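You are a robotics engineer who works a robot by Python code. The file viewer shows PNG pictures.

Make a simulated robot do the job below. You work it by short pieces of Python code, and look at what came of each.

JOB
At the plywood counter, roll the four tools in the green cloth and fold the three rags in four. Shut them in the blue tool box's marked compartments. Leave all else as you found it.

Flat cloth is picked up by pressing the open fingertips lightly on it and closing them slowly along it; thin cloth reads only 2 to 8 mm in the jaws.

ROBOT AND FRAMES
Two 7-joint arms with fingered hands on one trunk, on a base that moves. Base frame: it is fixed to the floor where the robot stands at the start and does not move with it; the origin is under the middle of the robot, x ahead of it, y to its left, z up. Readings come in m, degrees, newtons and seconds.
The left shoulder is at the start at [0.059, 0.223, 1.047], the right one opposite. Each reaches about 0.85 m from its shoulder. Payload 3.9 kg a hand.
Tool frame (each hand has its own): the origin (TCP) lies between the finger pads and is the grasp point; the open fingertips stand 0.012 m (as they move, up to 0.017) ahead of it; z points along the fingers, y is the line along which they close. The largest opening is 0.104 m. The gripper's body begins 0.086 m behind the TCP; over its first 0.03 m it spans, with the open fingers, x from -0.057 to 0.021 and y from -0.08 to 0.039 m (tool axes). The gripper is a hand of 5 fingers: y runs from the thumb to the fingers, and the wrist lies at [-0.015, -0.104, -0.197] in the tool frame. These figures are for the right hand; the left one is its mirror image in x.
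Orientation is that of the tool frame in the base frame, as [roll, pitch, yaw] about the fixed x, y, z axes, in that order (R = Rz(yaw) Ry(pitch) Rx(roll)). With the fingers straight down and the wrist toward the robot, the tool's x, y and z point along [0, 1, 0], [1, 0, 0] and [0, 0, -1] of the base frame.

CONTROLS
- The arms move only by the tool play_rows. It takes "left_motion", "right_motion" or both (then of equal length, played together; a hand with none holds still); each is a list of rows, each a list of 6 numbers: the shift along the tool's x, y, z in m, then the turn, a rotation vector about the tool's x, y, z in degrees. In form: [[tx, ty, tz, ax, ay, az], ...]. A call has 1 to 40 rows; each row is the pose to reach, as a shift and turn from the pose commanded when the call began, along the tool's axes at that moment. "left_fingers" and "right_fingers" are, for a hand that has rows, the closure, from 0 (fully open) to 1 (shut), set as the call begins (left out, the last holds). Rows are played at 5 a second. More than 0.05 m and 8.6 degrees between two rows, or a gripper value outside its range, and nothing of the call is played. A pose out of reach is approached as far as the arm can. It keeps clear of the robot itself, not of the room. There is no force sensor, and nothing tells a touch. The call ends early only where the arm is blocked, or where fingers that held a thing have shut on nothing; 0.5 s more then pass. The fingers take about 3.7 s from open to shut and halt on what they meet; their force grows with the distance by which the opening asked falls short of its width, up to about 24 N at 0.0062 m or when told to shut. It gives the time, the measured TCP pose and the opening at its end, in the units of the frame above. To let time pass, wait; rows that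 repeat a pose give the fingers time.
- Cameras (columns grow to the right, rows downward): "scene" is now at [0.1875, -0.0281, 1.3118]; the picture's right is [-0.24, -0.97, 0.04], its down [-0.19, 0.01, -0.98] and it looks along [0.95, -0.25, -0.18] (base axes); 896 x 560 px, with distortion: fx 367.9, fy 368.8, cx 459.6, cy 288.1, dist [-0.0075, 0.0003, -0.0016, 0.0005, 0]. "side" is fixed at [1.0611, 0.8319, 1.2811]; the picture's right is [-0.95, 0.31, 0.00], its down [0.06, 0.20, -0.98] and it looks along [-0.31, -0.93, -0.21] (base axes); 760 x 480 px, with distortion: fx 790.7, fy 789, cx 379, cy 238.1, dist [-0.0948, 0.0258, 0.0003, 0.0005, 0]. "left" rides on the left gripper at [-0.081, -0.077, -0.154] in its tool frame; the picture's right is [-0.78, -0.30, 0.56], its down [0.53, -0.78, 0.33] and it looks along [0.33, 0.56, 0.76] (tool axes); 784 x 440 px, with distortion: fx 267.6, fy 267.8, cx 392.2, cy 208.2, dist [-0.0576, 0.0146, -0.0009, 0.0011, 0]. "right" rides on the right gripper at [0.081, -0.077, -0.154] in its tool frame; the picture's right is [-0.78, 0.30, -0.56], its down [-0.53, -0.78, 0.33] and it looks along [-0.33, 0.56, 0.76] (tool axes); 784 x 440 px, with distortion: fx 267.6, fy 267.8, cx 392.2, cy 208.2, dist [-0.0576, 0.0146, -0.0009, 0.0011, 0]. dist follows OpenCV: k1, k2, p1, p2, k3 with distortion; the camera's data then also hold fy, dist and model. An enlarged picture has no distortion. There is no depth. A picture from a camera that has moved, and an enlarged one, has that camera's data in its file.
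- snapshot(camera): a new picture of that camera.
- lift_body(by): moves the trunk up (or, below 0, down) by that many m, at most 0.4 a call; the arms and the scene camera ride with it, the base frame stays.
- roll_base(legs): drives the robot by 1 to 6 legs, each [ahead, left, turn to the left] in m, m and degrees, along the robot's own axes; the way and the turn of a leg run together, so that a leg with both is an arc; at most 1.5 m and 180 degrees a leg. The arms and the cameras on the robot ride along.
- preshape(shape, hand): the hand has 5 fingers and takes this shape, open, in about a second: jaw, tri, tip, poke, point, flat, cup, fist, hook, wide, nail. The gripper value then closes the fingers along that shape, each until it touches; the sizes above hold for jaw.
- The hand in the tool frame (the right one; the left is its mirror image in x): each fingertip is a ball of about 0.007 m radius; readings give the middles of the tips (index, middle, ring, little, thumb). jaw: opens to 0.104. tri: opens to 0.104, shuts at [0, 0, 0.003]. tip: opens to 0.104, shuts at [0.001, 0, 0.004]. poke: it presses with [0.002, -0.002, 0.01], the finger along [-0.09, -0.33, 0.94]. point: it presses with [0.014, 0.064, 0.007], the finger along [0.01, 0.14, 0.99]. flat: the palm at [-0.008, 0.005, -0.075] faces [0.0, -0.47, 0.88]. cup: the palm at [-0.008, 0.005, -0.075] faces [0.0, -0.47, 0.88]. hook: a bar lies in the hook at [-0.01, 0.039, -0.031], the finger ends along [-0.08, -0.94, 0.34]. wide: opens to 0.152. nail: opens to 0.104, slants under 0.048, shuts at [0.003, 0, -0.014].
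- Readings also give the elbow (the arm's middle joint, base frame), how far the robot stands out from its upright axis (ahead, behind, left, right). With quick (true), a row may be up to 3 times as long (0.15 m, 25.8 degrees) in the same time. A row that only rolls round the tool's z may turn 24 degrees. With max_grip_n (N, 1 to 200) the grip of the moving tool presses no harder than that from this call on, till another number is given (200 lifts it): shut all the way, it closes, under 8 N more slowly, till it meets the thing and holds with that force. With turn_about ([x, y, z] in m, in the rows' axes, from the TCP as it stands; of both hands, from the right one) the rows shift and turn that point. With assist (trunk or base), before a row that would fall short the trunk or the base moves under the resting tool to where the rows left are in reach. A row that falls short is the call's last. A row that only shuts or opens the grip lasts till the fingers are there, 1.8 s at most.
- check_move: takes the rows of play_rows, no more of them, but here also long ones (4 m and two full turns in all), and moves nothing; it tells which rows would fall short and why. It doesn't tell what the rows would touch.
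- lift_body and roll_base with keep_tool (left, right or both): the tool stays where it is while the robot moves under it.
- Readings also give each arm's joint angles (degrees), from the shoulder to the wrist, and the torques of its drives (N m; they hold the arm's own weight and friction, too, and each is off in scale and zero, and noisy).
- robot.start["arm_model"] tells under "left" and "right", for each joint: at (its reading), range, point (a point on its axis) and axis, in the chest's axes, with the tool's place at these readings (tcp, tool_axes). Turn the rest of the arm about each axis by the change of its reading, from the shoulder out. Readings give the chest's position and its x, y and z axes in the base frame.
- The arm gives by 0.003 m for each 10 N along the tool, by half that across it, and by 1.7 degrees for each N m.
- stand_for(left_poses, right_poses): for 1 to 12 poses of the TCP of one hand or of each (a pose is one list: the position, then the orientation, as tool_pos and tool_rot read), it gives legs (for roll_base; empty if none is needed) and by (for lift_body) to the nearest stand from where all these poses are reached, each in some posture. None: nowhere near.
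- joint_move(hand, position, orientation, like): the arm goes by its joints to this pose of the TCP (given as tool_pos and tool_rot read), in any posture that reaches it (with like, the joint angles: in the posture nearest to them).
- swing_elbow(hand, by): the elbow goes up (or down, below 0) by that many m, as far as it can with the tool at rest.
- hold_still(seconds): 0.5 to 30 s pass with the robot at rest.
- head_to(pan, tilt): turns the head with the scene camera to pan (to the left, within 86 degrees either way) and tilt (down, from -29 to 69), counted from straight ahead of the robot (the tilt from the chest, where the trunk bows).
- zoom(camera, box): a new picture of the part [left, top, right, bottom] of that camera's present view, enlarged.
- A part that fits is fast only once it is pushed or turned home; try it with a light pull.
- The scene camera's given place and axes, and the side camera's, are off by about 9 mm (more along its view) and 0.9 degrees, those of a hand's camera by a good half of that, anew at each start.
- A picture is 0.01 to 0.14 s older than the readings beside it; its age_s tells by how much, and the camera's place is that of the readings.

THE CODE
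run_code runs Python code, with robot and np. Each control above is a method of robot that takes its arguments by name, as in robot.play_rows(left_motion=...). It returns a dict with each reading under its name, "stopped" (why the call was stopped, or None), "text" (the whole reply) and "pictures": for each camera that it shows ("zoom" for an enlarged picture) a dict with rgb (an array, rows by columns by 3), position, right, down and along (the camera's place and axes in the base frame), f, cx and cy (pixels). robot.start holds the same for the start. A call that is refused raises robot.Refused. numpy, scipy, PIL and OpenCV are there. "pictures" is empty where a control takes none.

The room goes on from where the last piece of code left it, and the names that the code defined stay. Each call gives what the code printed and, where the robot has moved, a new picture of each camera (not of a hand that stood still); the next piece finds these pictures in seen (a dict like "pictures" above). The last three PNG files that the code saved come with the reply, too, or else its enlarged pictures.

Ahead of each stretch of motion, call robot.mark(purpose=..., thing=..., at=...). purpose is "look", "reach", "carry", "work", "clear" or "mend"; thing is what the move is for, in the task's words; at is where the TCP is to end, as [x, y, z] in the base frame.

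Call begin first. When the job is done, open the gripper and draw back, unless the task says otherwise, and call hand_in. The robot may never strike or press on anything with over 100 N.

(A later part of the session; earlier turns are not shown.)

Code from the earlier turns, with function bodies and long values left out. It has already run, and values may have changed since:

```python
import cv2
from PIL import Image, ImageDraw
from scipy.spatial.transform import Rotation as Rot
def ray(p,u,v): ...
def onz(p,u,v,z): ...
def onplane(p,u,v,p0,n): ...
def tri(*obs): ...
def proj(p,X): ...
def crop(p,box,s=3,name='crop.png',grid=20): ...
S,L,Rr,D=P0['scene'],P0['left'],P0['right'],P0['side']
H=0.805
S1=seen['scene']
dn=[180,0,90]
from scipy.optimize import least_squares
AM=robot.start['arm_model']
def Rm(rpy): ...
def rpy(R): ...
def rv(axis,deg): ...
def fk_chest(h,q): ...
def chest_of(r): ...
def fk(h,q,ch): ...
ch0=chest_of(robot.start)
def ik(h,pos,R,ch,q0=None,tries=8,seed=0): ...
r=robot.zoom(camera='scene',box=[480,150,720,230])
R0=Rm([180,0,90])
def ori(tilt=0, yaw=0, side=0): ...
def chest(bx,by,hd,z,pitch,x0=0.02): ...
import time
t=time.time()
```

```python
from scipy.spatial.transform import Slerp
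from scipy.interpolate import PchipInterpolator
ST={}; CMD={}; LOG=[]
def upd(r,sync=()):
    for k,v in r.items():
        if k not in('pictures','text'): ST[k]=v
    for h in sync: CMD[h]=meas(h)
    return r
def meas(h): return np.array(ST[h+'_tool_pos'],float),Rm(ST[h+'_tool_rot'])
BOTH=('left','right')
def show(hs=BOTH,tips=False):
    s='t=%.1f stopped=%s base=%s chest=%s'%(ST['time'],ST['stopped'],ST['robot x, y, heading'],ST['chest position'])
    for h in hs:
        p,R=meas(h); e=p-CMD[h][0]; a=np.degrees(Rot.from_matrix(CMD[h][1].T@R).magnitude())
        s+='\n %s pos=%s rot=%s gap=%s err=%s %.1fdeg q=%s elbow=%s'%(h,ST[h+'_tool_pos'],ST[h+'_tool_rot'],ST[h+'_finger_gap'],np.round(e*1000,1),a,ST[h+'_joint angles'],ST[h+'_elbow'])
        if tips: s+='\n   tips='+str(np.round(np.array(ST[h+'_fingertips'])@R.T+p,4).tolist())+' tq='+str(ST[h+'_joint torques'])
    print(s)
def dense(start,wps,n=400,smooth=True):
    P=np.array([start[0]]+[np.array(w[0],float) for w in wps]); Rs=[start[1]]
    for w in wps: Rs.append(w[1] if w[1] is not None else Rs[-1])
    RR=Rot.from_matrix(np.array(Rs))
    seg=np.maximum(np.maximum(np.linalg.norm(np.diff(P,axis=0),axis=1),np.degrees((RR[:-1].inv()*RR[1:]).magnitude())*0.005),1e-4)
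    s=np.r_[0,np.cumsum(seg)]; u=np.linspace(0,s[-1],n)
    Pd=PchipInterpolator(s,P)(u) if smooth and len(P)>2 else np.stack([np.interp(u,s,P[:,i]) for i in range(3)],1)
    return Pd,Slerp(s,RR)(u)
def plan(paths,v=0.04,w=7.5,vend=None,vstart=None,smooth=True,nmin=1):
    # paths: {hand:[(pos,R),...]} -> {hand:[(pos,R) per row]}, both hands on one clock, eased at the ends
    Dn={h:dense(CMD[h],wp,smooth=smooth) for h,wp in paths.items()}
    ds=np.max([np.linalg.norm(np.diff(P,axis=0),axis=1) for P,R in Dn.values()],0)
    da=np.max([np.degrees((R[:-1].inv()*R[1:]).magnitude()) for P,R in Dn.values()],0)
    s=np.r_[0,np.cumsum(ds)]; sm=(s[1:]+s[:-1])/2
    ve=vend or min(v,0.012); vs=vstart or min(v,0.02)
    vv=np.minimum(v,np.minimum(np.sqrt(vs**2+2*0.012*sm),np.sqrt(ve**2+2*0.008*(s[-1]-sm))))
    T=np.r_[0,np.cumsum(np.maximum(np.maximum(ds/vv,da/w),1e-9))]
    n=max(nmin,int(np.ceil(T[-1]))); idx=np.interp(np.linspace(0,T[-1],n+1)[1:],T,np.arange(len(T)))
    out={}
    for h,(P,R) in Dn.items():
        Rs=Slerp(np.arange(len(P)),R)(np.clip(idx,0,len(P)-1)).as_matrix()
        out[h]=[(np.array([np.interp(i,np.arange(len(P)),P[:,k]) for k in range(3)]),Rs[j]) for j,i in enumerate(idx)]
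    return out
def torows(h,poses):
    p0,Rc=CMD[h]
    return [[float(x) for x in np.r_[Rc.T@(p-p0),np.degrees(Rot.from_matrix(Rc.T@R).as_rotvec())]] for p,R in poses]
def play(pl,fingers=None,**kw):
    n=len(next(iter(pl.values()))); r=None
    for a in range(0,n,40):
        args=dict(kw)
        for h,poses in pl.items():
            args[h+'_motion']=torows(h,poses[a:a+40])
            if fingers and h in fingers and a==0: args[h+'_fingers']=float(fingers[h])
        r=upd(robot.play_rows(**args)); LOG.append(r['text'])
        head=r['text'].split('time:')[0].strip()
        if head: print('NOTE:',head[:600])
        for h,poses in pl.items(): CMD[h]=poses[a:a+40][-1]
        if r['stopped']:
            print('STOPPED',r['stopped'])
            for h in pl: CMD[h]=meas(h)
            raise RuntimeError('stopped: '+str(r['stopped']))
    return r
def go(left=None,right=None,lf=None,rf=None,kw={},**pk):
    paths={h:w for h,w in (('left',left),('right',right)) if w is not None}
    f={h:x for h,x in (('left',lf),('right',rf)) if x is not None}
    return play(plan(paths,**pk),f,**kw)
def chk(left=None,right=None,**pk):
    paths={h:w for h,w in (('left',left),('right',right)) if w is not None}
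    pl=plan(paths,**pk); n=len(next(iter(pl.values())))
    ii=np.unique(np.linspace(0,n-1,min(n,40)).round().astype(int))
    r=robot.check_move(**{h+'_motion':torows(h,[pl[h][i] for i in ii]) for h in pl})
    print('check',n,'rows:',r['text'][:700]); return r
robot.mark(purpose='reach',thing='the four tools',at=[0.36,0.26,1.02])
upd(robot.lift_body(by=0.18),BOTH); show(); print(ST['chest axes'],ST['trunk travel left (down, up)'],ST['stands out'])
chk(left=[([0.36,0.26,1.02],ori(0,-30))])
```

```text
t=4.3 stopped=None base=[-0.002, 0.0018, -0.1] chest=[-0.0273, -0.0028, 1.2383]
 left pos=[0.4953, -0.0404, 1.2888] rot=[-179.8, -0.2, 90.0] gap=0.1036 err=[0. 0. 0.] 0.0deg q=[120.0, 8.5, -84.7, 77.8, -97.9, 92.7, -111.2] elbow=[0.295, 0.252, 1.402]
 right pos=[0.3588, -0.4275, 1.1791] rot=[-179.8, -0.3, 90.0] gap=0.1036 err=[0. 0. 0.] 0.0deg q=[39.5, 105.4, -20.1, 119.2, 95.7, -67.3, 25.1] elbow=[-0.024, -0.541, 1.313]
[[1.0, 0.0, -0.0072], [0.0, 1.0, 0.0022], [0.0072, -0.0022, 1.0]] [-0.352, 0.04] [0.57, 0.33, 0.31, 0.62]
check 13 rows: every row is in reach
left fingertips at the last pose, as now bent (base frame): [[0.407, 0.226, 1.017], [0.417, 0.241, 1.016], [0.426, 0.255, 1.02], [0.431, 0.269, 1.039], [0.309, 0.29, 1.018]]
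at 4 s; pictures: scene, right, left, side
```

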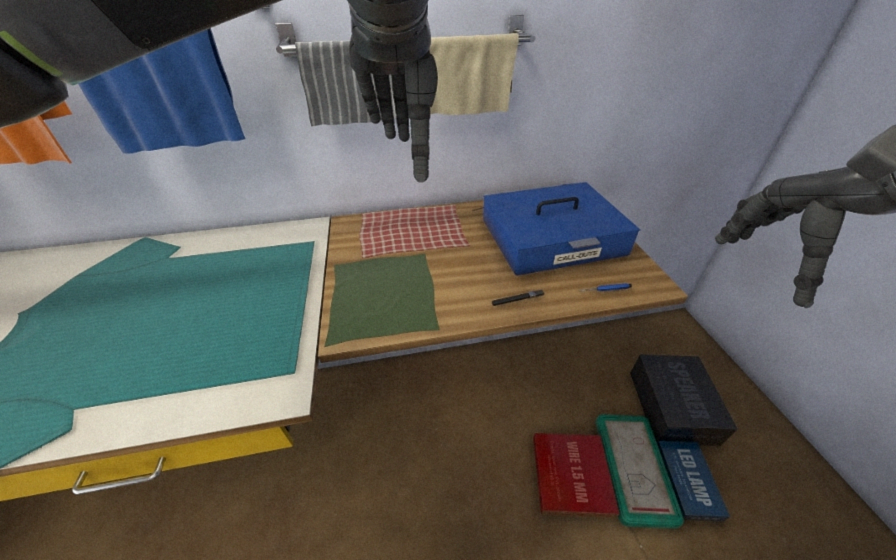

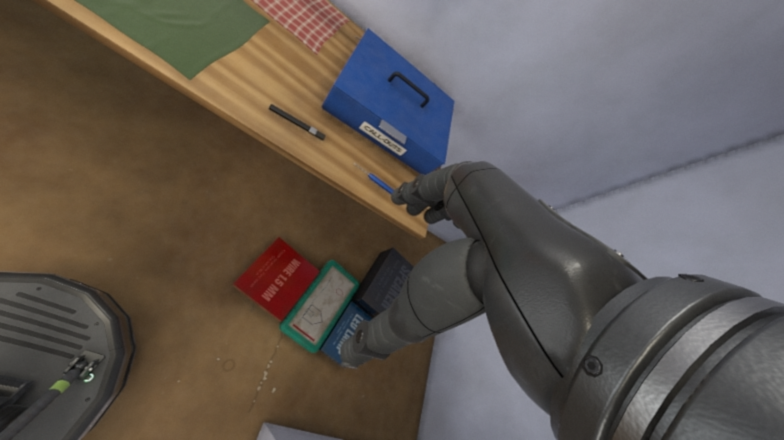

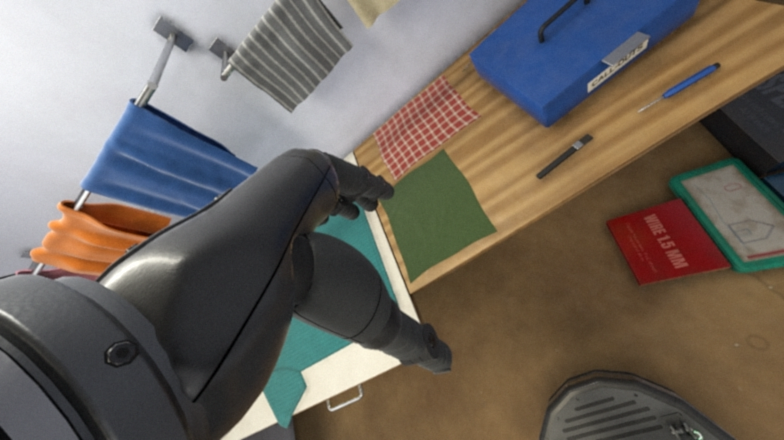

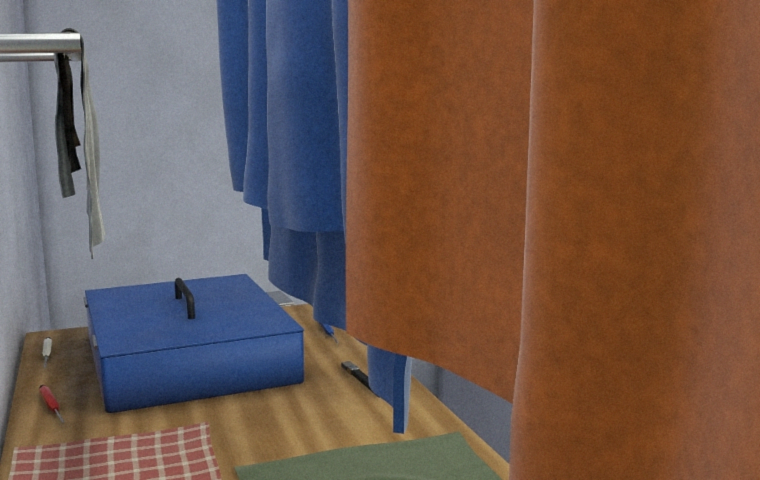

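```python
S2,L2,R2=seen['scene'],seen['left'],seen['right']
print('blue towel low right',tri((S2,244,139),(L,177,130)))
print('blue bar end',tri((S,215,163),(L2,150,88)))
print('grey low left',tri((S2,311,126),(L,223,64),(L2,292,112)))
print('grey low right',onplane(L2,353,46,[1.12,0,0],[1,0,0]))
print('rail left end',tri((S2,283,49),(L,123,7),(L2,224,77)))
print('rail right end',tri((S2,532,38),(S,502,229)))
print('beige low right',tri((S2,508,111),(S,484,291)), onplane(S2,508,111,[1.13,0,0],[1,0,0]))
print('beige low left',onplane(L2,369,27,[1.12,0,0],[1,0,0]))
print('bracket left (wall)',tri((S2,285,33),(L2,220,48)))
print('bracket towel (wall)',tri((S,247,171),(L2,172,34)))
print('red box',tri((S2,541,511),(R2,234,284),(L2,640,284),(S1,541,443)),tri((S2,534,434),(R2,279,237),(L2,607,219),(S1,536,364)))
print('base front',tri((L2,600,371),(L,605,381)))
for u,v in [(0,273),(50,275),(90,282),(118,300),(132,322),(131,355),(118,395),(95,425)]:
    print(onz(R2,u,v,0.1),onz(R2,u,v,0.25))
print('strut foot',tri((R2,88,365),(Rr,42,372),(L2,681,427)))
print('strut green',tri((R2,60,387),(Rr,8,413)))
crop(R2,(0,250,200,440),4)
```

```text
blue towel low right (array([0.9316, 0.2885, 1.1634]), [0.0057, 0.0057])
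blue bar end (array([0.9486, 0.2339, 1.4018]), [0.0099, 0.0099])
grey low left (array([1.0643, 0.1761, 1.1447]), [0.0115, 0.0053, 0.0065])
grey low right [ 1.12   -0.0429  1.1346]
rail left end (array([1.0459, 0.19  , 1.3062]), [0.01, 0.0003, 0.0097])
rail right end (array([ 1.0929, -0.3717,  1.2936]), [0.0018, 0.0018])
beige low right (array([ 1.0848, -0.3269,  1.1334]), [0.0005, 0.0005]) [ 1.13   -0.3403  1.1193]
beige low left [ 1.12   -0.1003  1.1398]
bracket left (wall) (array([1.2053, 0.2099, 1.315 ]), [0.0117, 0.0117])
bracket towel (wall) (array([1.1996, 0.2487, 1.4095]), [0.0038, 0.0038])
red box (array([ 0.4476, -0.3676,  0.0239]), [0.0024, 0.0084, 0.0118, 0.0021]) (array([ 0.7165, -0.4291,  0.032 ]), [0.0055, 0.0145, 0.0189, 0.0045])
base front (array([ 0.2534, -0.0796,  0.1609]), [0.003, 0.003])
[0.2027 0.1913 0.1   ] [0.2123 0.1259 0.25  ]
[0.2368 0.1066 0.1   ] [0.2422 0.0516 0.25  ]
[0.2571 0.0162 0.1   ] [ 0.2601 -0.0279  0.25  ]
[ 0.2398 -0.0797  0.1   ] [ 0.2449 -0.1121  0.25  ]
[ 0.1978 -0.1542  0.1   ] [ 0.208  -0.1776  0.25  ]
[ 0.1157 -0.2123  0.1   ] [ 0.1359 -0.2286  0.25  ]
[ 0.0153 -0.2515  0.1   ] [ 0.0477 -0.2631  0.25  ]
[-0.058  -0.2506  0.1   ] [-0.0167 -0.2623  0.25  ]
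strut foot (array([ 0.117 , -0.1734,  0.3661]), [0.0104, 0.0083, 0.0066])
strut green (array([ 0.0485, -0.1583,  0.3107]), [0.0019, 0.0019])
at 4 s; pictures: crop.png
```

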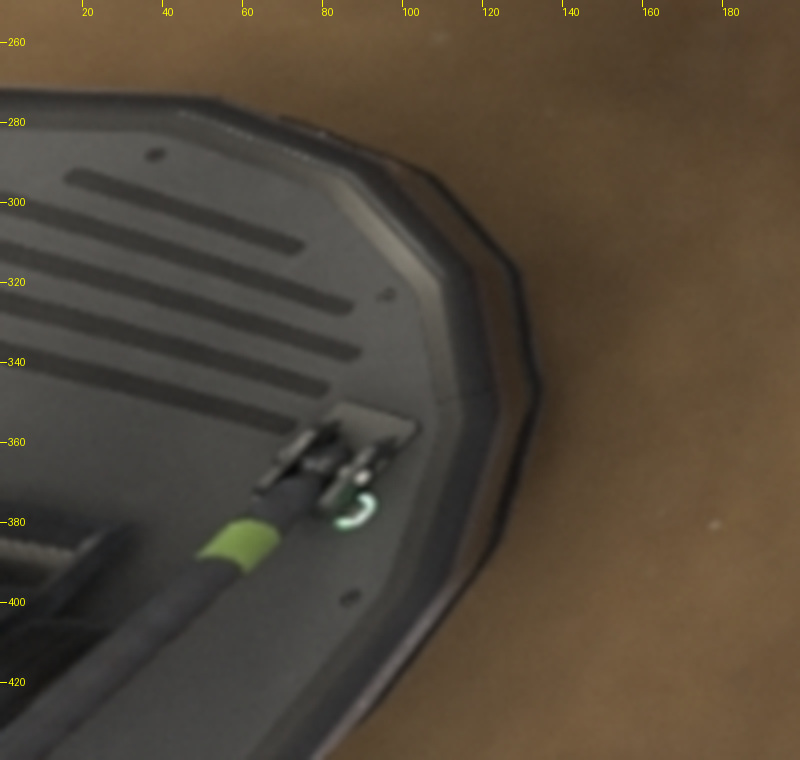

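```python
robot.mark(purpose='clear',thing='left hand ready beside the green cloth',at=[0.27,0.33,1.0])
chk(left=[([0.27,0.33,1.0],ori(0,-25))])
go(left=[([0.27,0.33,1.0],ori(0,-25))])
robot.mark(purpose='look',thing='plywood counter',at=[0.27,0.33,1.0])
upd(robot.head_to(pan=-5,tilt=66)); show(); print(ST['stands out'])
```

```text
check 15 rows: left hand would fall short: row 11, 12, 13, 14, 15 (row 11: joint 4 at its end (1 is at the shoulder); short by 0.03 m and 1.0 degrees; another posture of the arm reaches the last pose; with assist the robot looks for a place from which the rows are in reach)
left fingertips at the last pose, as now bent (base frame): [[0.32, 0.3, 0.997], [0.328, 0.315, 0.996], [0.337, 0.33, 1.0], [0.34, 0.345, 1.019], [0.217, 0.355, 0.997]]
t=9.0 stopped=None base=[-0.002, 0.0018, -0.1] chest=[-0.0289, -0.0006, 1.2383]
 left pos=[0.3303, 0.2341, 1.0762] rot=[-180.0, 0.2, 71.7] gap=0.1036 err=[ 60.3 -95.9  76.2] 6.7deg q=[97.8, 80.6, -88.5, 143.7, -109.3, 68.5, -130.5] elbow=[0.084, 0.543, 1.249]
 right pos=[0.3571, -0.4265, 1.1804] rot=[-179.9, -0.3, 90.0] gap=0.1036 err=[-1.7  1.   1.3] 0.1deg q=[39.7, 105.5, -20.3, 119.0, 95.9, -67.2, 24.8] elbow=[-0.025, -0.541, 1.313]
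[0.43, 0.33, 0.61, 0.61]
at 9 s; pictures: scene, left, side
```

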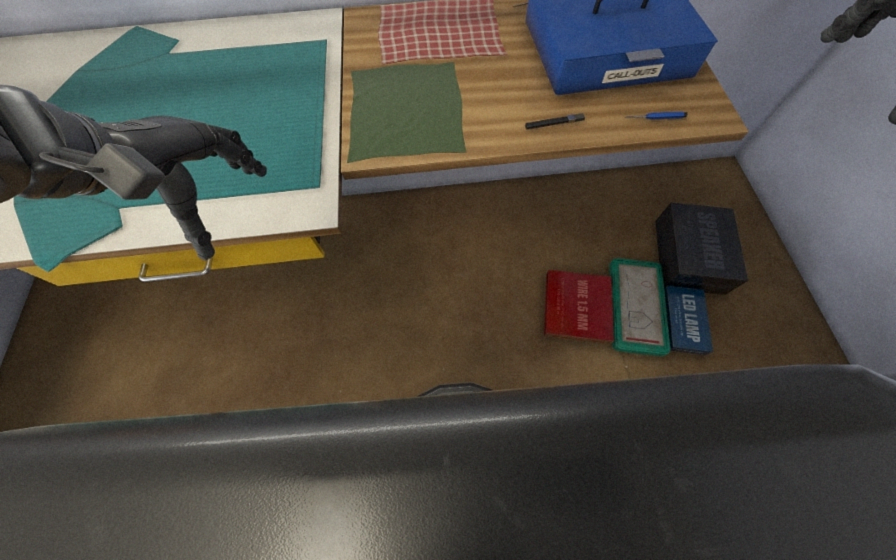

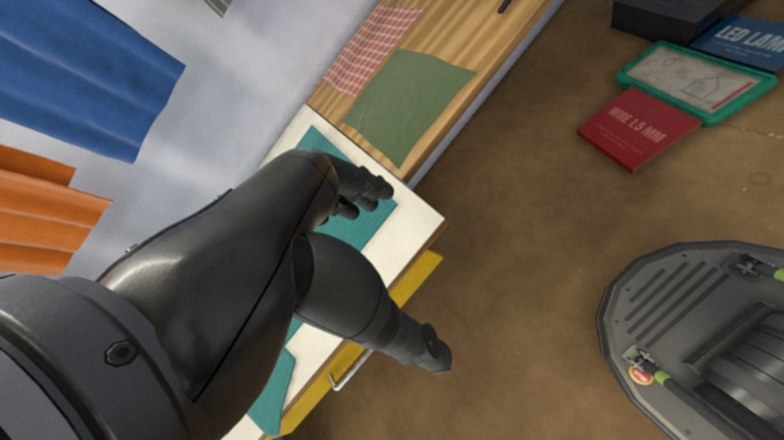

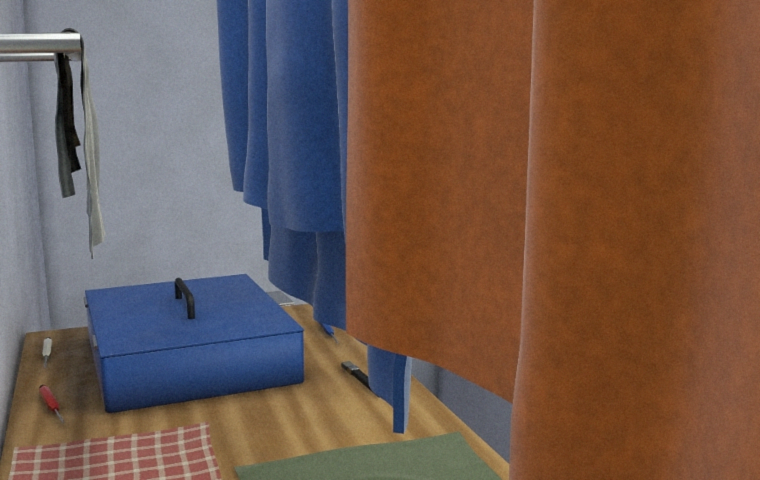

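```python
print(LOG[-1])
S3,L3=seen['scene'],seen['left']
print({a:b for a,b in S3.items() if a!='rgb'})
for z in (1.33,1.28,1.2,0.8): print(z,onz(S3,455,394,z),onz(S3,860,366,z))
for u,v in [(690,335),(730,295),(784,330),(784,430),(720,400)]:
    print([onz(L3,u,v,z) for z in (0.25,0.4)])
r=robot.zoom(camera='left',box=[560,220,784,440])
```

```text
time: 7.7
left_tool_pos: [0.3308, 0.2338, 1.0765]
left_tool_rot: [-180.0, 0.2, 71.7]
left_finger_gap: 0.1036
left_shape: jaw
left_fingertips: [[-0.0059, 0.0579, 0.0029], [0.0111, 0.0588, 0.0038], [0.0277, 0.0604, -0.0003], [0.0425, 0.057, -0.0193], [0.0001, -0.0585, 0.0026]]
left_joint angles: [97.8, 80.5, -88.4, 143.7, -109.2, 68.6, -130.5]
left_joint torques: [8.76, 0.18, 4.76, -2.17, -0.55, -0.36, 0.06]
left_elbow: [0.085, 0.543, 1.249]
left hand out of reach, approached as far as the arm can: row 11 (row 11: joint 4 at its end (1 is at the shoulder); short by 0.03 m and 1.0 degrees)
right_tool_pos: [0.3573, -0.4266, 1.1803]
right_tool_rot: [-179.9, -0.3, 90.0]
right_finger_gap: 0.1036
right_shape: jaw
right_fingertips: [[0.0065, 0.0576, 0.0028], [-0.0115, 0.0584, 0.0044], [-0.0282, 0.0588, 0.0004], [-0.0429, 0.0563, -0.0189], [0.0002, -0.0591, 0.0022]]
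right_joint angles: [39.7, 105.5, -20.3, 119.0, 95.9, -67.2, 24.8]
right_joint torques: [6.12, 11.44, 5.17, -3.12, -0.29, 0.66, 0.07]
right_elbow: [-0.025, -0.541, 1.313]
left joints allow a turn about the tool's z of: [20.0, 0.0]
trunk travel left (down, up): [-0.352, 0.04]
robot x, y, heading: [-0.002, 0.0018, -0.1]
stands out: [0.43, 0.33, 0.61, 0.61]
chest position: [-0.0288, -0.0006, 1.2383]
chest axes: [[1.0, 0.0, -0.006], [0.0, 1.0, 0.0005], [0.006, -0.0005, 1.0]]
head pan, tilt: [-10.0, 42.0]
{'position': array([ 0.0567, -0.0062,  1.4143]), 'right': array([-0.0873, -0.9962,  0.0001]), 'down': array([-0.9117,  0.0799, -0.403 ]), 'along': array([ 0.4014, -0.0352, -0.9152]), 'f': 367.9, 'cx': 459.6, 'cy': 288.1, 'fy': 368.8, 'dist': array([-0.0075,  0.0003, -0.0016,  0.0005,  0.    ]), 'model': 'radial', 'age_s': 0.026}
1.33 [ 0.0682 -0.0062  1.33  ] [ 0.0659 -0.0997  1.33  ]
1.28 [ 0.075  -0.0062  1.28  ] [ 0.0714 -0.1551  1.28  ]
1.2 [ 0.0858 -0.0061  1.2   ] [ 0.0801 -0.2438  1.2   ]
0.8 [ 0.1402 -0.006   0.8   ] [ 0.1239 -0.6874  0.8   ]
[array([0.0643, 0.0322, 0.25  ]), array([0.0898, 0.055 , 0.4   ])]
[array([ 0.0716, -0.0985,  0.25  ]), array([ 0.0961, -0.0557,  0.4   ])]
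[array([-0.016 , -0.0897,  0.25  ]), array([ 0.0219, -0.0482,  0.4   ])]
[array([-0.1089,  0.0823,  0.25  ]), array([-0.0568,  0.0975,  0.4   ])]
[array([-0.0395,  0.1114,  0.25  ]), array([0.0019, 0.1221, 0.4   ])]
at 9 s; pictures: 024_zoom.png
```

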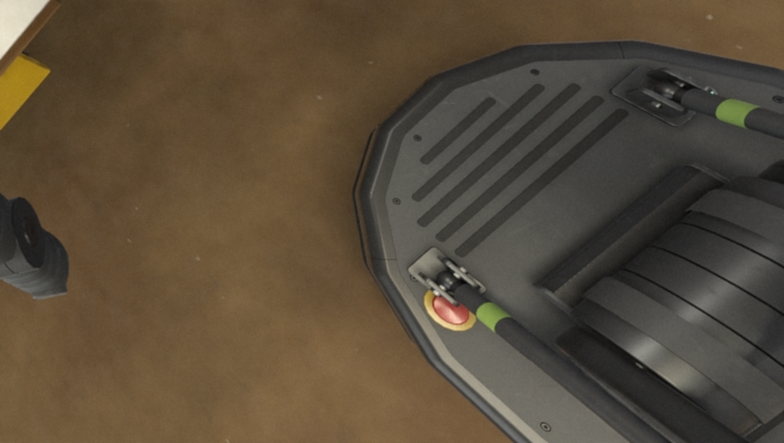

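```python
class Short(Exception): pass
def play(pl,fingers=None,**kw):
    n=len(next(iter(pl.values()))); r=None
    for a in range(0,n,40):
        args=dict(kw)
        for h,poses in pl.items():
            args[h+'_motion']=torows(h,poses[a:a+40])
            if fingers and h in fingers and a==0: args[h+'_fingers']=float(fingers[h])
        r=upd(robot.play_rows(**args)); LOG.append(r['text'])
        extra=[l for l in r['text'].split('\n') if l.strip() and l.split(':')[0] not in r and 'joints allow' not in l]
        if extra: print('NOTE:',extra)
        for h,poses in pl.items(): CMD[h]=poses[a:a+40][-1]
        if r['stopped'] or 'out of reach' in r['text']:
            for h in pl: CMD[h]=meas(h)
            show(tuple(pl)); raise Short('stopped: '+str(r['stopped']))
    return r
def check_pl(pl,verbose=True):
    n=len(next(iter(pl.values())))
    ii=np.unique(np.linspace(0,n-1,min(n,40)).round().astype(int))
    r=robot.check_move(**{h+'_motion':torows(h,[pl[h][i] for i in ii]) for h in pl})
    t=[l for l in r['text'].split('\n') if 'fingertips at' not in l]
    ok='fall short' not in r['text']
    if verbose or not ok: print('check',n,'rows:',' | '.join(t)[:600])
    return ok
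def chk(left=None,right=None,**pk):
    return check_pl(plan({h:w for h,w in (('left',left),('right',right)) if w is not None},**pk))
def go(left=None,right=None,lf=None,rf=None,kw={},check=True,**pk):
    paths={h:w for h,w in (('left',left),('right',right)) if w is not None}
    f={h:x for h,x in (('left',lf),('right',rf)) if x is not None}
    pl=plan(paths,**pk)
    if check and not check_pl(pl,False): raise Short('not played')
    return play(pl,f,**kw)
def snap(c): 
    r=robot.snapshot(camera=c); return r['pictures'][c]
def zoom(c,box): return robot.zoom(camera=c,box=[int(b) for b in box])['pictures']['zoom']
CMD['left']=meas('left');CMD['right']=meas('right')
robot.mark(purpose='reach',thing='blue screwdriver',at=[0.74,-0.47,1.18])
r=upd(robot.roll_base(legs=[[0.385,-0.04,0]]),BOTH); show(); print([l for l in r['text'].split('\n') if l.split(':')[0] not in r])
```

```text
t=11.3 stopped=None base=[0.3861, -0.0411, 0.1] chest=[0.3658, -0.0411, 1.2384]
 left pos=[0.7237, 0.1935, 1.075] rot=[-179.7, 0.2, 71.7] gap=0.1036 err=[0. 0. 0.] 0.0deg q=[97.8, 80.7, -88.4, 143.9, -109.2, 68.6, -130.5] elbow=[0.4731, 0.503, 1.249]
 right pos=[0.7505, -0.467, 1.179] rot=[-179.6, -0.3, 90.0] gap=0.1036 err=[0. 0. 0.] 0.0deg q=[39.9, 105.8, -20.6, 119.1, 96.1, -67.1, 24.7] elbow=[0.363, -0.58, 1.314]
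[]
at 11 s; pictures: scene, right, left, side
```

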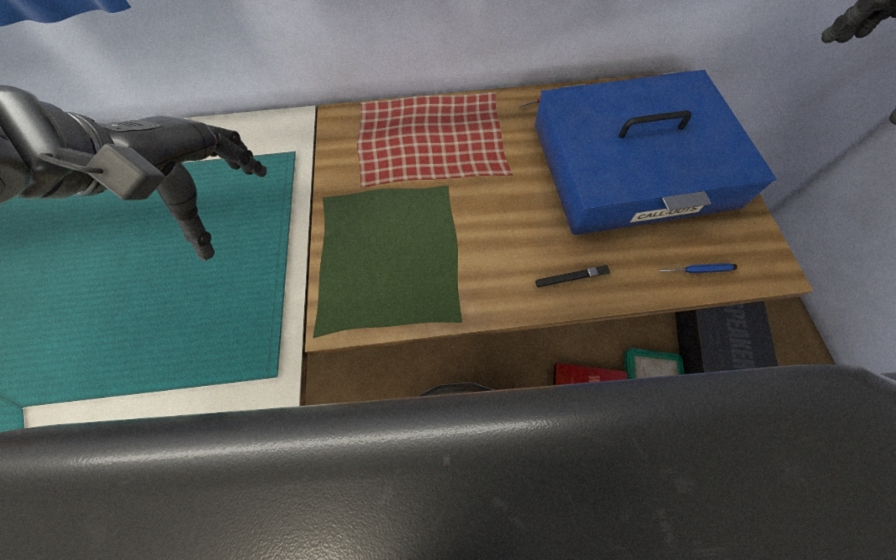

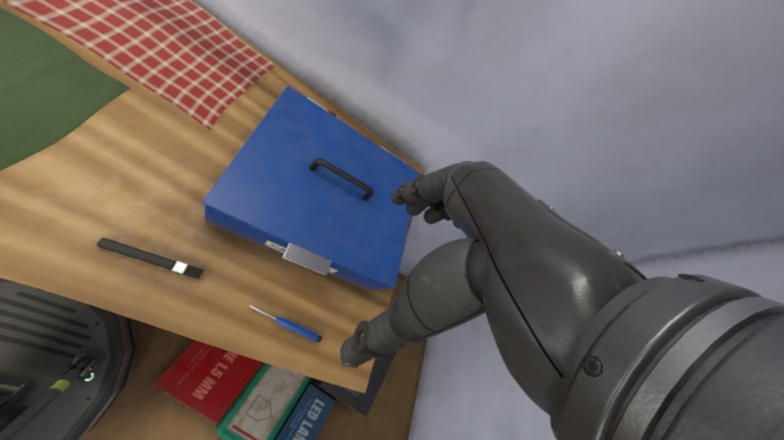

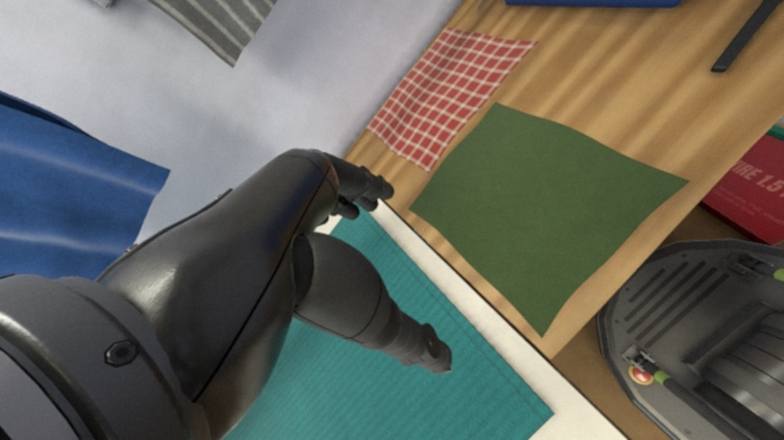

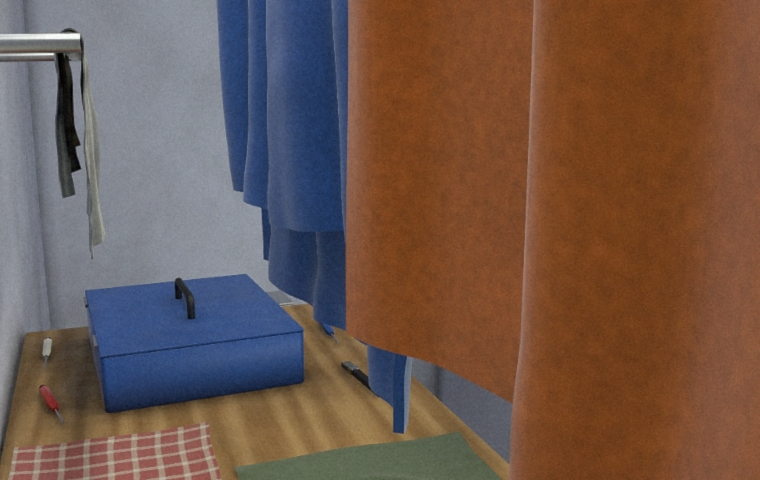

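```python
S4,L4,R4=seen['scene'],seen['left'],seen['right']
V=dict(S0=S,S1=S1,S2=S2,S3=S3,S4=S4,L0=L,L2=L2,L3=L3,L4=L4,R0=Rr,R2=R2,R4=R4,D0=D)
OB={
'gNL':dict(S1=(281,242),S2=(325,346),S3=(348,162),S4=(313,337),L2=(410,282),L3=(399,168),L4=(542,337)),
'gNR':dict(S1=(434,225),S2=(438,329),S3=(465,152),S4=(462,322),L0=(472,206),L2=(496,232),L3=(476,71),L4=(688,182),R2=(190,79)),
'gFR':dict(S1=(415,138),S2=(425,254),S3=(454,62),S4=(447,186),L0=(414,115),L2=(444,150),L3=(398,48),L4=(497,102),R2=(269,21),R4=(130,88),D0=(235,467)),
'gFL':dict(S0=(258,462),S1=(298,146),S2=(335,264),S3=(352,71),S4=(323,198),L3=(342,121),L4=(409,208)),
'rNR':dict(S0=(438,437),S1=(470,129),S2=(467,246),S3=(505,54),S4=(511,175),L0=(458,73),L2=(479,116),L3=(423,8),L4=(537,42),R2=(316,53),R4=(211,129),D0=(208,423)),
'rNL':dict(S0=(300,451),S1=(334,138),S2=(362,257),S3=(382,63),S4=(360,186),L0=(360,154),L2=(397,179),L3=(353,97),L4=(429,172)),
'rFR':dict(S0=(421,393),S1=(454,84),S2=(453,205),S4=(495,93),L0=(417,35),L2=(442,75),L4=(447,28),R2=(349,19),R4=(274,65),D0=(14,447)),
'lidFL':dict(S0=(504,440),S1=(540,125),S2=(518,249),S3=(564,64),S4=(575,207),R2=(327,90),R4=(204,202),D0=(303,330)),
'lidFR':dict(S0=(642,414),S1=(697,106),S2=(639,229),S3=(717,41),S4=(775,178),R0=(498,128),R4=(394,287),D0=(247,274)),
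'lidBL':dict(S0=(458,378),S1=(493,64),S2=(483,196),S4=(541,91),R2=(368,28),R4=(289,86),D0=(102,357)),
'lidBR':dict(S0=(567,368),S1=(625,54),S2=(586,183),S4=(705,70),R0=(498,63),R2=(454,100),D0=(86,291)),
'cFR':dict(S0=(729,505),S1=(751,196),S2=(688,297),S3=(748,132),S4=(812,290),R2=(426,237),R4=(365,393)),
'tealNR':dict(S1=(239,273),S2=(296,373),S3=(320,186),S4=(276,376),L3=(398,204),L4=(554,413)),
'tealFR':dict(S0=(241,431),S1=(273,120),S2=(314,241),S3=(326,40),S4=(296,152),L3=(312,124)),
'towel':dict(S2=(244,139),S4=(130,8),L0=(177,130),L3=(186,66),L4=(170,171)),
'grey':dict(S2=(311,126),L0=(223,64),L2=(292,112),L3=(222,17),L4=(234,68)),
}
def montage(items,half=10,s=5,cols=12,name='m.png'):
    W=(2*half+1)*s; rows=(len(items)+cols-1)//cols
    im=Image.new('RGB',(cols*(W+2),rows*(W+2))); d=ImageDraw.Draw(im)
    for i,(lab,p,u,v) in enumerate(items):
        a=cv2.warpAffine(p['rgb'],np.array([[s,0,W/2-.5-s*u],[0,s,W/2-.5-s*v]],float),(W,W),flags=cv2.INTER_CUBIC)
        x,y=(i%cols)*(W+2),(i//cols)*(W+2); im.paste(Image.fromarray(a),(x,y))
        c=W/2-.5; d.ellipse([x+c-1.5,y+c-1.5,x+c+1.5,y+c+1.5],fill=(255,0,255)); d.text((x+1,y),lab,fill=(255,255,0))
    im.save(name)
it=[(f+' '+k,V[k],*uv) for f,o in OB.items() for k,uv in o.items()]
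print(len(it)); montage(it[:66],cols=11,name='m1.png'); montage(it[66:],cols=11,name='m2.png')
```

```text
124
at 11 s; pictures: m1.png, m2.png
```

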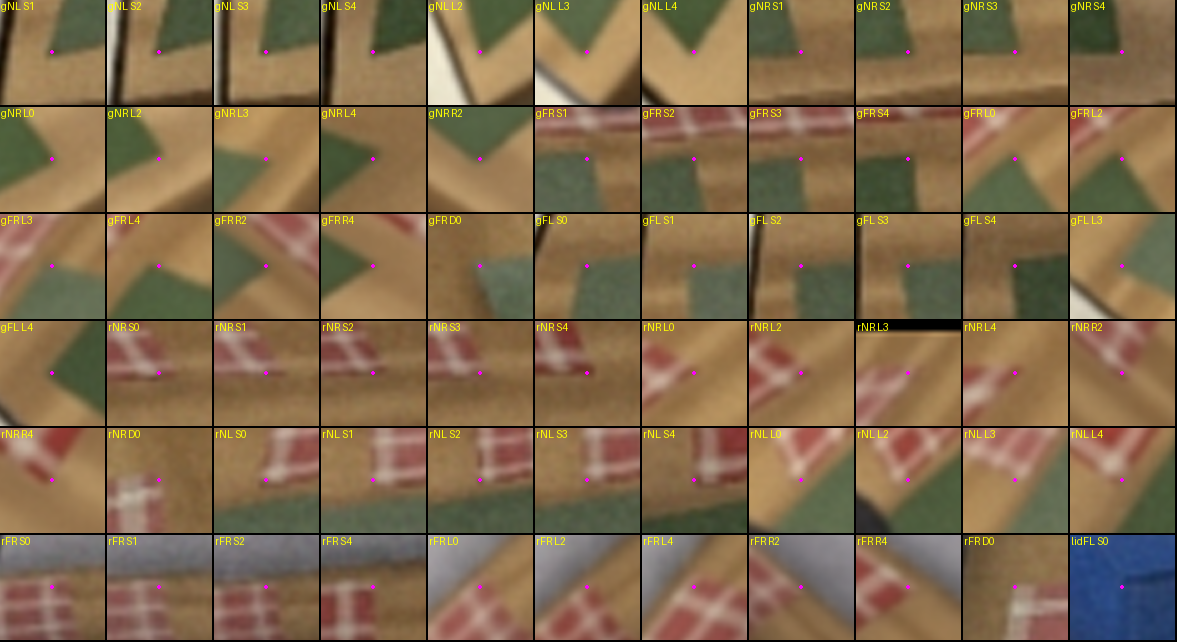

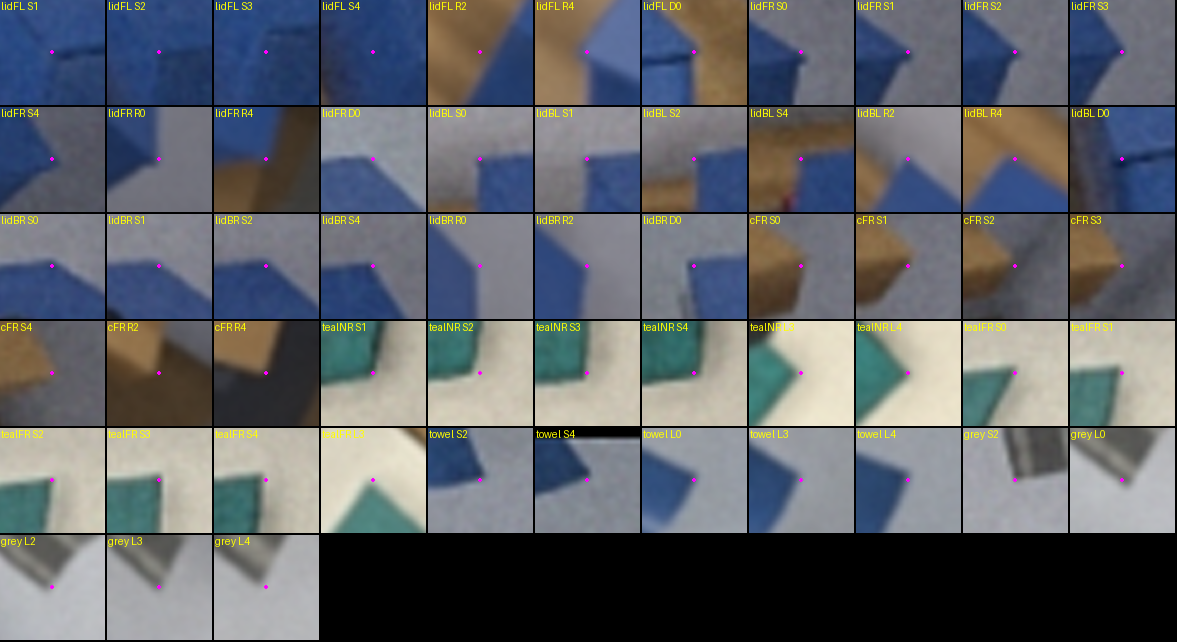

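```python
for k in ('S2','S3','S4','R2'): OB['lidFL'].pop(k)
adj={('gNL','S1'):(-.3,.7),('gNL','S2'):(-.3,.3),('gNL','S3'):(-.3,.3),('gNL','S4'):(0,.4),('gNR','S2'):(0,.6),('gNR','S3'):(.4,.3),('gNR','L2'):(1,-.5),('gNR','R2'):(0,.7),('gFR','S1'):(1,-1),('gFR','S4'):(1,-.6),('gFR','L0'):(.5,-.3),('gFR','L2'):(0,.7),('gFL','S0'):(-.5,-.7),('gFL','S1'):(-.7,-.5),('gFL','S2'):(-.7,0),('gFL','S3'):(-.5,-.4),('gFL','S4'):(-.4,-.7),('gFR','D0'):(-1,-1),('lidFL','S0'):(0,-.7),('lidFR','S0'):(1,1),('lidFR','S1'):(.6,.6),('lidFR','S4'):(.7,.7),('lidBR','S0'):(.5,-.7),('lidBR','S1'):(0,-1),('lidBR','S2'):(0,-.7),('lidBR','R0'):(-.6,0),('lidBR','D0'):(-1,-.6),('cFR','S0'):(.5,-1),('cFR','S1'):(1,-1.4),('cFR','S2'):(0,-1),('cFR','S4'):(.4,-1),('cFR','R4'):(.5,.5),('tealNR','S2'):(-1,.4),('tealNR','S3'):(0,1),('tealNR','S4'):(1,1),('tealNR','L3'):(-1,0),('tealFR','S0'):(0,-1),('tealFR','S1'):(0,-.7),('tealFR','S3'):(.5,-.7),('tealFR','S4'):(-.5,-1),('towel','S2'):(1,-.4),('towel','S4'):(.7,-1),('towel','L0'):(.5,-.7),('towel','L3'):(0,-1),('towel','L4'):(.4,-1),('grey','L0'):(.7,1),('grey','L3'):(0,.6),('grey','L4'):(-.5,-.6)}
for (f,k),d in adj.items(): OB[f][k]=tuple(np.array(OB[f][k])+d)
def corr(p,c):
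    A=np.array([p['right'],p['down'],p['along']]).T
    U,_,Vt=np.linalg.svd(A); A=U@Vt
    A2=A@Rot.from_rotvec(np.radians(c[3:6])).as_matrix()
    q=dict(p); q['position']=np.array(p['position'])+A@c[:3]; q['right'],q['down'],q['along']=A2.T; return q
CAMS='SLRD'; FIX={}
def BA(verbose=True):
    fs=list(OB); vs=list(V)
    X0=np.array([tri(*[(V[k],*uv) for k,uv in OB[f].items()])[0] for f in fs])
    def un(x): return x[:24].reshape(4,6),x[24:24+6*len(vs)].reshape(-1,6),x[24+6*len(vs):].reshape(-1,3)
    def res(x):
        C,J,X=un(x); out=[]
        for j,k in enumerate(vs):
            p=corr(V[k],C[CAMS.index(k[0])]+J[j]); ii=[i for i,f in enumerate(fs) if k in OB[f]]
            if ii: out.append(((proj(p,X[ii])-np.array([OB[fs[i]][k] for i in ii]))/(0.5*max(1,V[k]['f']/600))).ravel())
        pr=np.array([[.006,.006,.009,.55,.55,.55],[.003,.003,.005,.3,.3,.3],[.003,.003,.005,.3,.3,.3],[.006,.006,.009,.55,.55,.55]])
        out+= [(C/pr).ravel(),(J/np.array([.0007]*3+[.08]*3)).ravel()]
        for f,(val,sg) in FIX.items(): out.append((X[fs.index(f)]-val)/sg)
        g=[fs.index(f) for f in('gNL','gNR','gFR','gFL','rNR','rNL','rFR')]; out.append((X[g,2]-X[g,2].mean())/0.001)
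        return np.concatenate(out)
    x0=np.r_[np.zeros(24+6*len(vs)),X0.ravel()]
    s=least_squares(res,x0,loss='soft_l1',f_scale=1.5,x_scale='jac'); C,J,X=un(s.x)
    if verbose:
        print('rms',np.sqrt(np.mean(s.fun**2))); print(C); print({k:np.round(np.r_[J[j,:3]*1000,J[j,3:]],2).tolist() for j,k in enumerate(vs)})
        for f,x in zip(fs,X): print(f,x)
    return dict(zip(('scene','left','right','side'),C)),dict(zip(fs,X))
CAL,PT=BA()
```

```text
rms 0.960804713111993
[[ 0.0035  0.0025 -0.0044  0.4518 -0.5667 -0.281 ]
 [-0.0021  0.0009  0.0122 -0.0845  0.0074  0.1739]
 [ 0.0024 -0.0005  0.0012  0.2053  0.4298  0.0407]
 [ 0.0004  0.0039  0.0015 -0.1427 -0.2192 -0.3238]]
{'S0': [0.07, 0.05, 0.14, -0.02, -0.01, -0.08], 'S1': [-0.03, -0.02, -0.11, -0.0, 0.01, -0.03], 'S2': [0.14, 0.0, -0.11, 0.01, 0.01, 0.05], 'S3': [-0.1, -0.18, -0.11, 0.01, -0.01, 0.01], 'S4': [-0.03, 0.18, 0.16, 0.01, -0.02, 0.03], 'L0': [-0.23, 0.16, 0.36, -0.0, -0.01, -0.02], 'L2': [-0.07, 0.18, -0.09, -0.04, -0.01, -0.04], 'L3': [0.46, 0.05, -0.22, 0.03, 0.05, 0.09], 'L4': [-0.24, -0.35, 0.09, 0.01, -0.03, -0.01], 'R0': [0.18, 0.09, -0.0, -0.02, 0.03, 0.03], 'R2': [0.04, -0.03, 0.15, -0.03, 0.01, 0.04], 'R4': [-0.1, -0.08, -0.12, 0.07, -0.02, -0.07], 'D0': [0.01, 0.05, 0.01, -0.0, -0.0, -0.01]}
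gNL [0.6486 0.1934 0.8006]
gNR [ 0.6568 -0.0657  0.7995]
gFR [ 0.9554 -0.0611  0.8005]
gFL [0.9486 0.1978 0.8008]
rNR [ 0.9749 -0.1952  0.8004]
rNL [0.9709 0.1198 0.8008]
rFR [ 1.2243 -0.1872  0.7996]
lidFL [ 0.8155 -0.2946  0.8867]
lidFR [ 0.8471 -0.6483  0.8894]
lidBL [ 1.1107 -0.2675  0.8867]
lidBR [ 1.1447 -0.6243  0.8874]
cFR [ 0.6636 -0.7115  0.7969]
tealNR [0.5848 0.2478 0.8021]
tealFR [1.0827 0.2695 0.7983]
towel [0.9657 0.3102 1.1544]
grey [1.088  0.1903 1.1342]
at 11 s; pictures: none, as the robot has not moved
```

```python
H=0.799
def cal(p,c,ref=None):
    # corrected camera; for an enlarged picture ref is the plain picture's data of the same pose
    if ref is None: return corr(p,CAL[c])
    A=np.array([ref['right'],ref['down'],ref['along']]).T; q=corr(ref,CAL[c]); B=np.array([q['right'],q['down'],q['along']]).T
    M=B@np.linalg.inv(A); o=dict(p); o['position']=np.array(p['position'])+q['position']-np.array(ref['position'])
    for k in('right','down','along'): o[k]=M@np.array(p[k])
    return o
def csnap(c): return cal(snap(c),c)
def czoom(c,box,ref=None):
    ref=ref or snap(c); return cal(zoom(c,box),c,ref)
def zoomat(c,X,half,ref=None):
    ref=ref or snap(c); u,v=proj(cal(ref,c),X)[0]; hh,ww=ref['rgb'].shape[:2]; hv=half*hh/ww
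    u=np.clip(u,half,ww-half); v=np.clip(v,hv,hh-hv)
    return czoom(c,[u-half,v-hv,u+half,v+hv],ref)
def tipsw(h):
    p,R=meas(h); return np.array(ST[h+'_fingertips'])@R.T+p
def save(p,name,pts=None,r=None,grid=True):
    im=Image.fromarray(p['rgb']); d=ImageDraw.Draw(im)
    if pts is not None:
        for X in np.atleast_2d(pts):
            u,v=proj(p,X)[0]; rr=2 if r is None else r*p['f']/np.dot(X-p['position'],p['along'])
            d.ellipse([u-rr,v-rr,u+rr,v+rr],outline=(255,0,255))
    im.save(name)
Z1=zoomat('scene',[0.72,-0.41,H],115); print({a:b for a,b in Z1.items() if a!='rgb'}); save(Z1,'a.png')
Z2=czoom('right',[80,200,400,380]); save(Z2,'b.png',tipsw('right'),0.007)
Z3=czoom('scene',[130,110,370,260]); save(Z3,'c.png',tipsw('left'),0.007)
```

```text
{'position': array([ 0.4479, -0.05  ,  1.4171]), 'right': array([-0.0789, -0.9969, -0.0069]), 'down': array([-0.9108,  0.0749, -0.4061]), 'along': array([ 0.4053, -0.0258, -0.9138]), 'f': 1424.9, 'cx': -265.0, 'cy': 330.6, 'age_s': 0.049}
at 11 s; pictures: a.png, b.png, c.png
```

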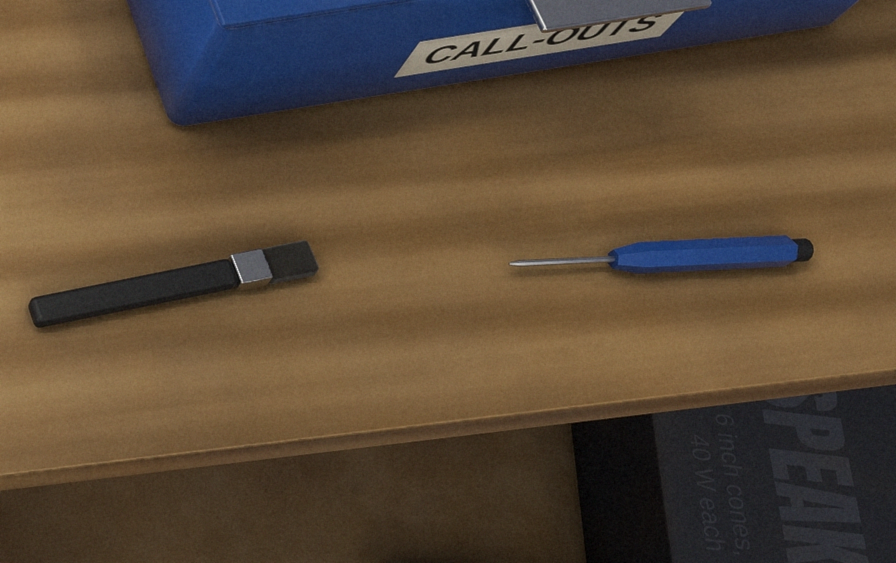

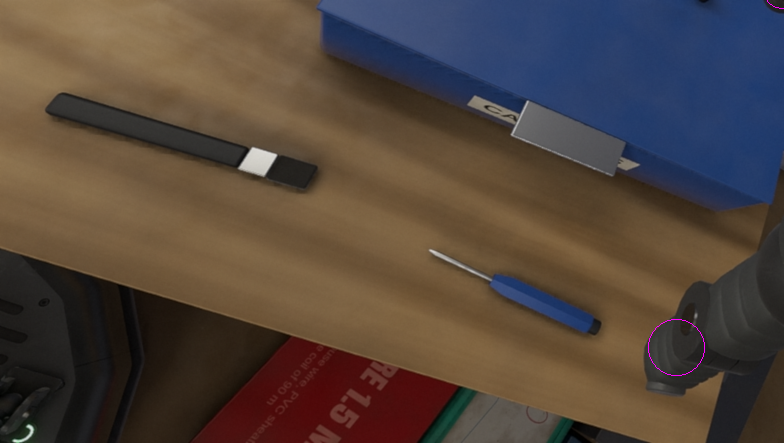

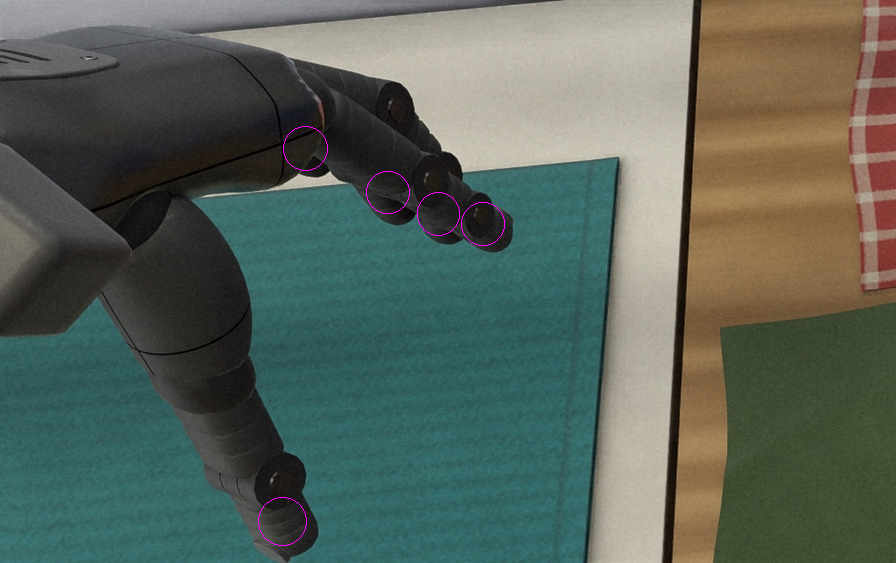

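```python
print('blue tip',tri((Z1,510,264),(Z2,429,251)))
print('blue cap',tri((Z1,809,249),(Z2,598,327)))
print('blue neck',tri((Z1,612,260),(Z2,494,279)))
print('brush ferrule corners',tri((Z1,231,255),(Z2,251,147)),tri((Z1,241,283),(Z2,239,169)))
print('brush tip corners',tri((Z1,308,241),(Z2,317,166)),tri((Z1,318,269),(Z2,307,187)))
print('brush handle end',onz(Z1,33,309,H+.009),onz(Z2,55,103,H+.009))
print('blue width',np.linalg.norm(onz(Z1,700,238,H+.008)-onz(Z1,702,270,H+.008)),np.linalg.norm(onz(Z2,551,294,H+.008)-onz(Z2,541,314,H+.008)))
print('tab',tri((Z1,546,31),(Z2,512,135)),tri((Z1,711,8),(Z2,614,175)))
Z4=czoom('side',[10,320,130,440]); save(Z4,'a.png'); print(Z4['rgb'].shape)
Z5=czoom('side',[60,260,320,420]); save(Z5,'b.png')
Z6=czoom('scene',[490,60,610,135]); save(Z6,'c.png')
```

```text
blue tip (array([ 0.7216, -0.4364,  0.8095]), [0.0002, 0.0002])
blue cap (array([ 0.7178, -0.5776,  0.8114]), [0.001, 0.001])
blue neck (array([ 0.7215, -0.4878,  0.8056]), [0.0, 0.0])
brush ferrule corners (array([ 0.7363, -0.305 ,  0.8114]), [0.0001, 0.0001]) (array([ 0.7223, -0.3075,  0.809 ]), [0.0002, 0.0002])
brush tip corners (array([ 0.7418, -0.3438,  0.8098]), [0.0003, 0.0003]) (array([ 0.7281, -0.3465,  0.8066]), [0.0002, 0.0002])
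brush handle end [ 0.7176 -0.2077  0.808 ] [ 0.7163 -0.2094  0.808 ]
blue width 0.017520879496227486 0.01504885772793096
tab (array([ 0.7986, -0.4366,  0.8885]), [0.0002, 0.0002]) (array([ 0.8066, -0.5154,  0.8863]), [0.0009, 0.0009])
(479, 760, 3)
at 11 s; pictures: a.png, b.png, c.png
```

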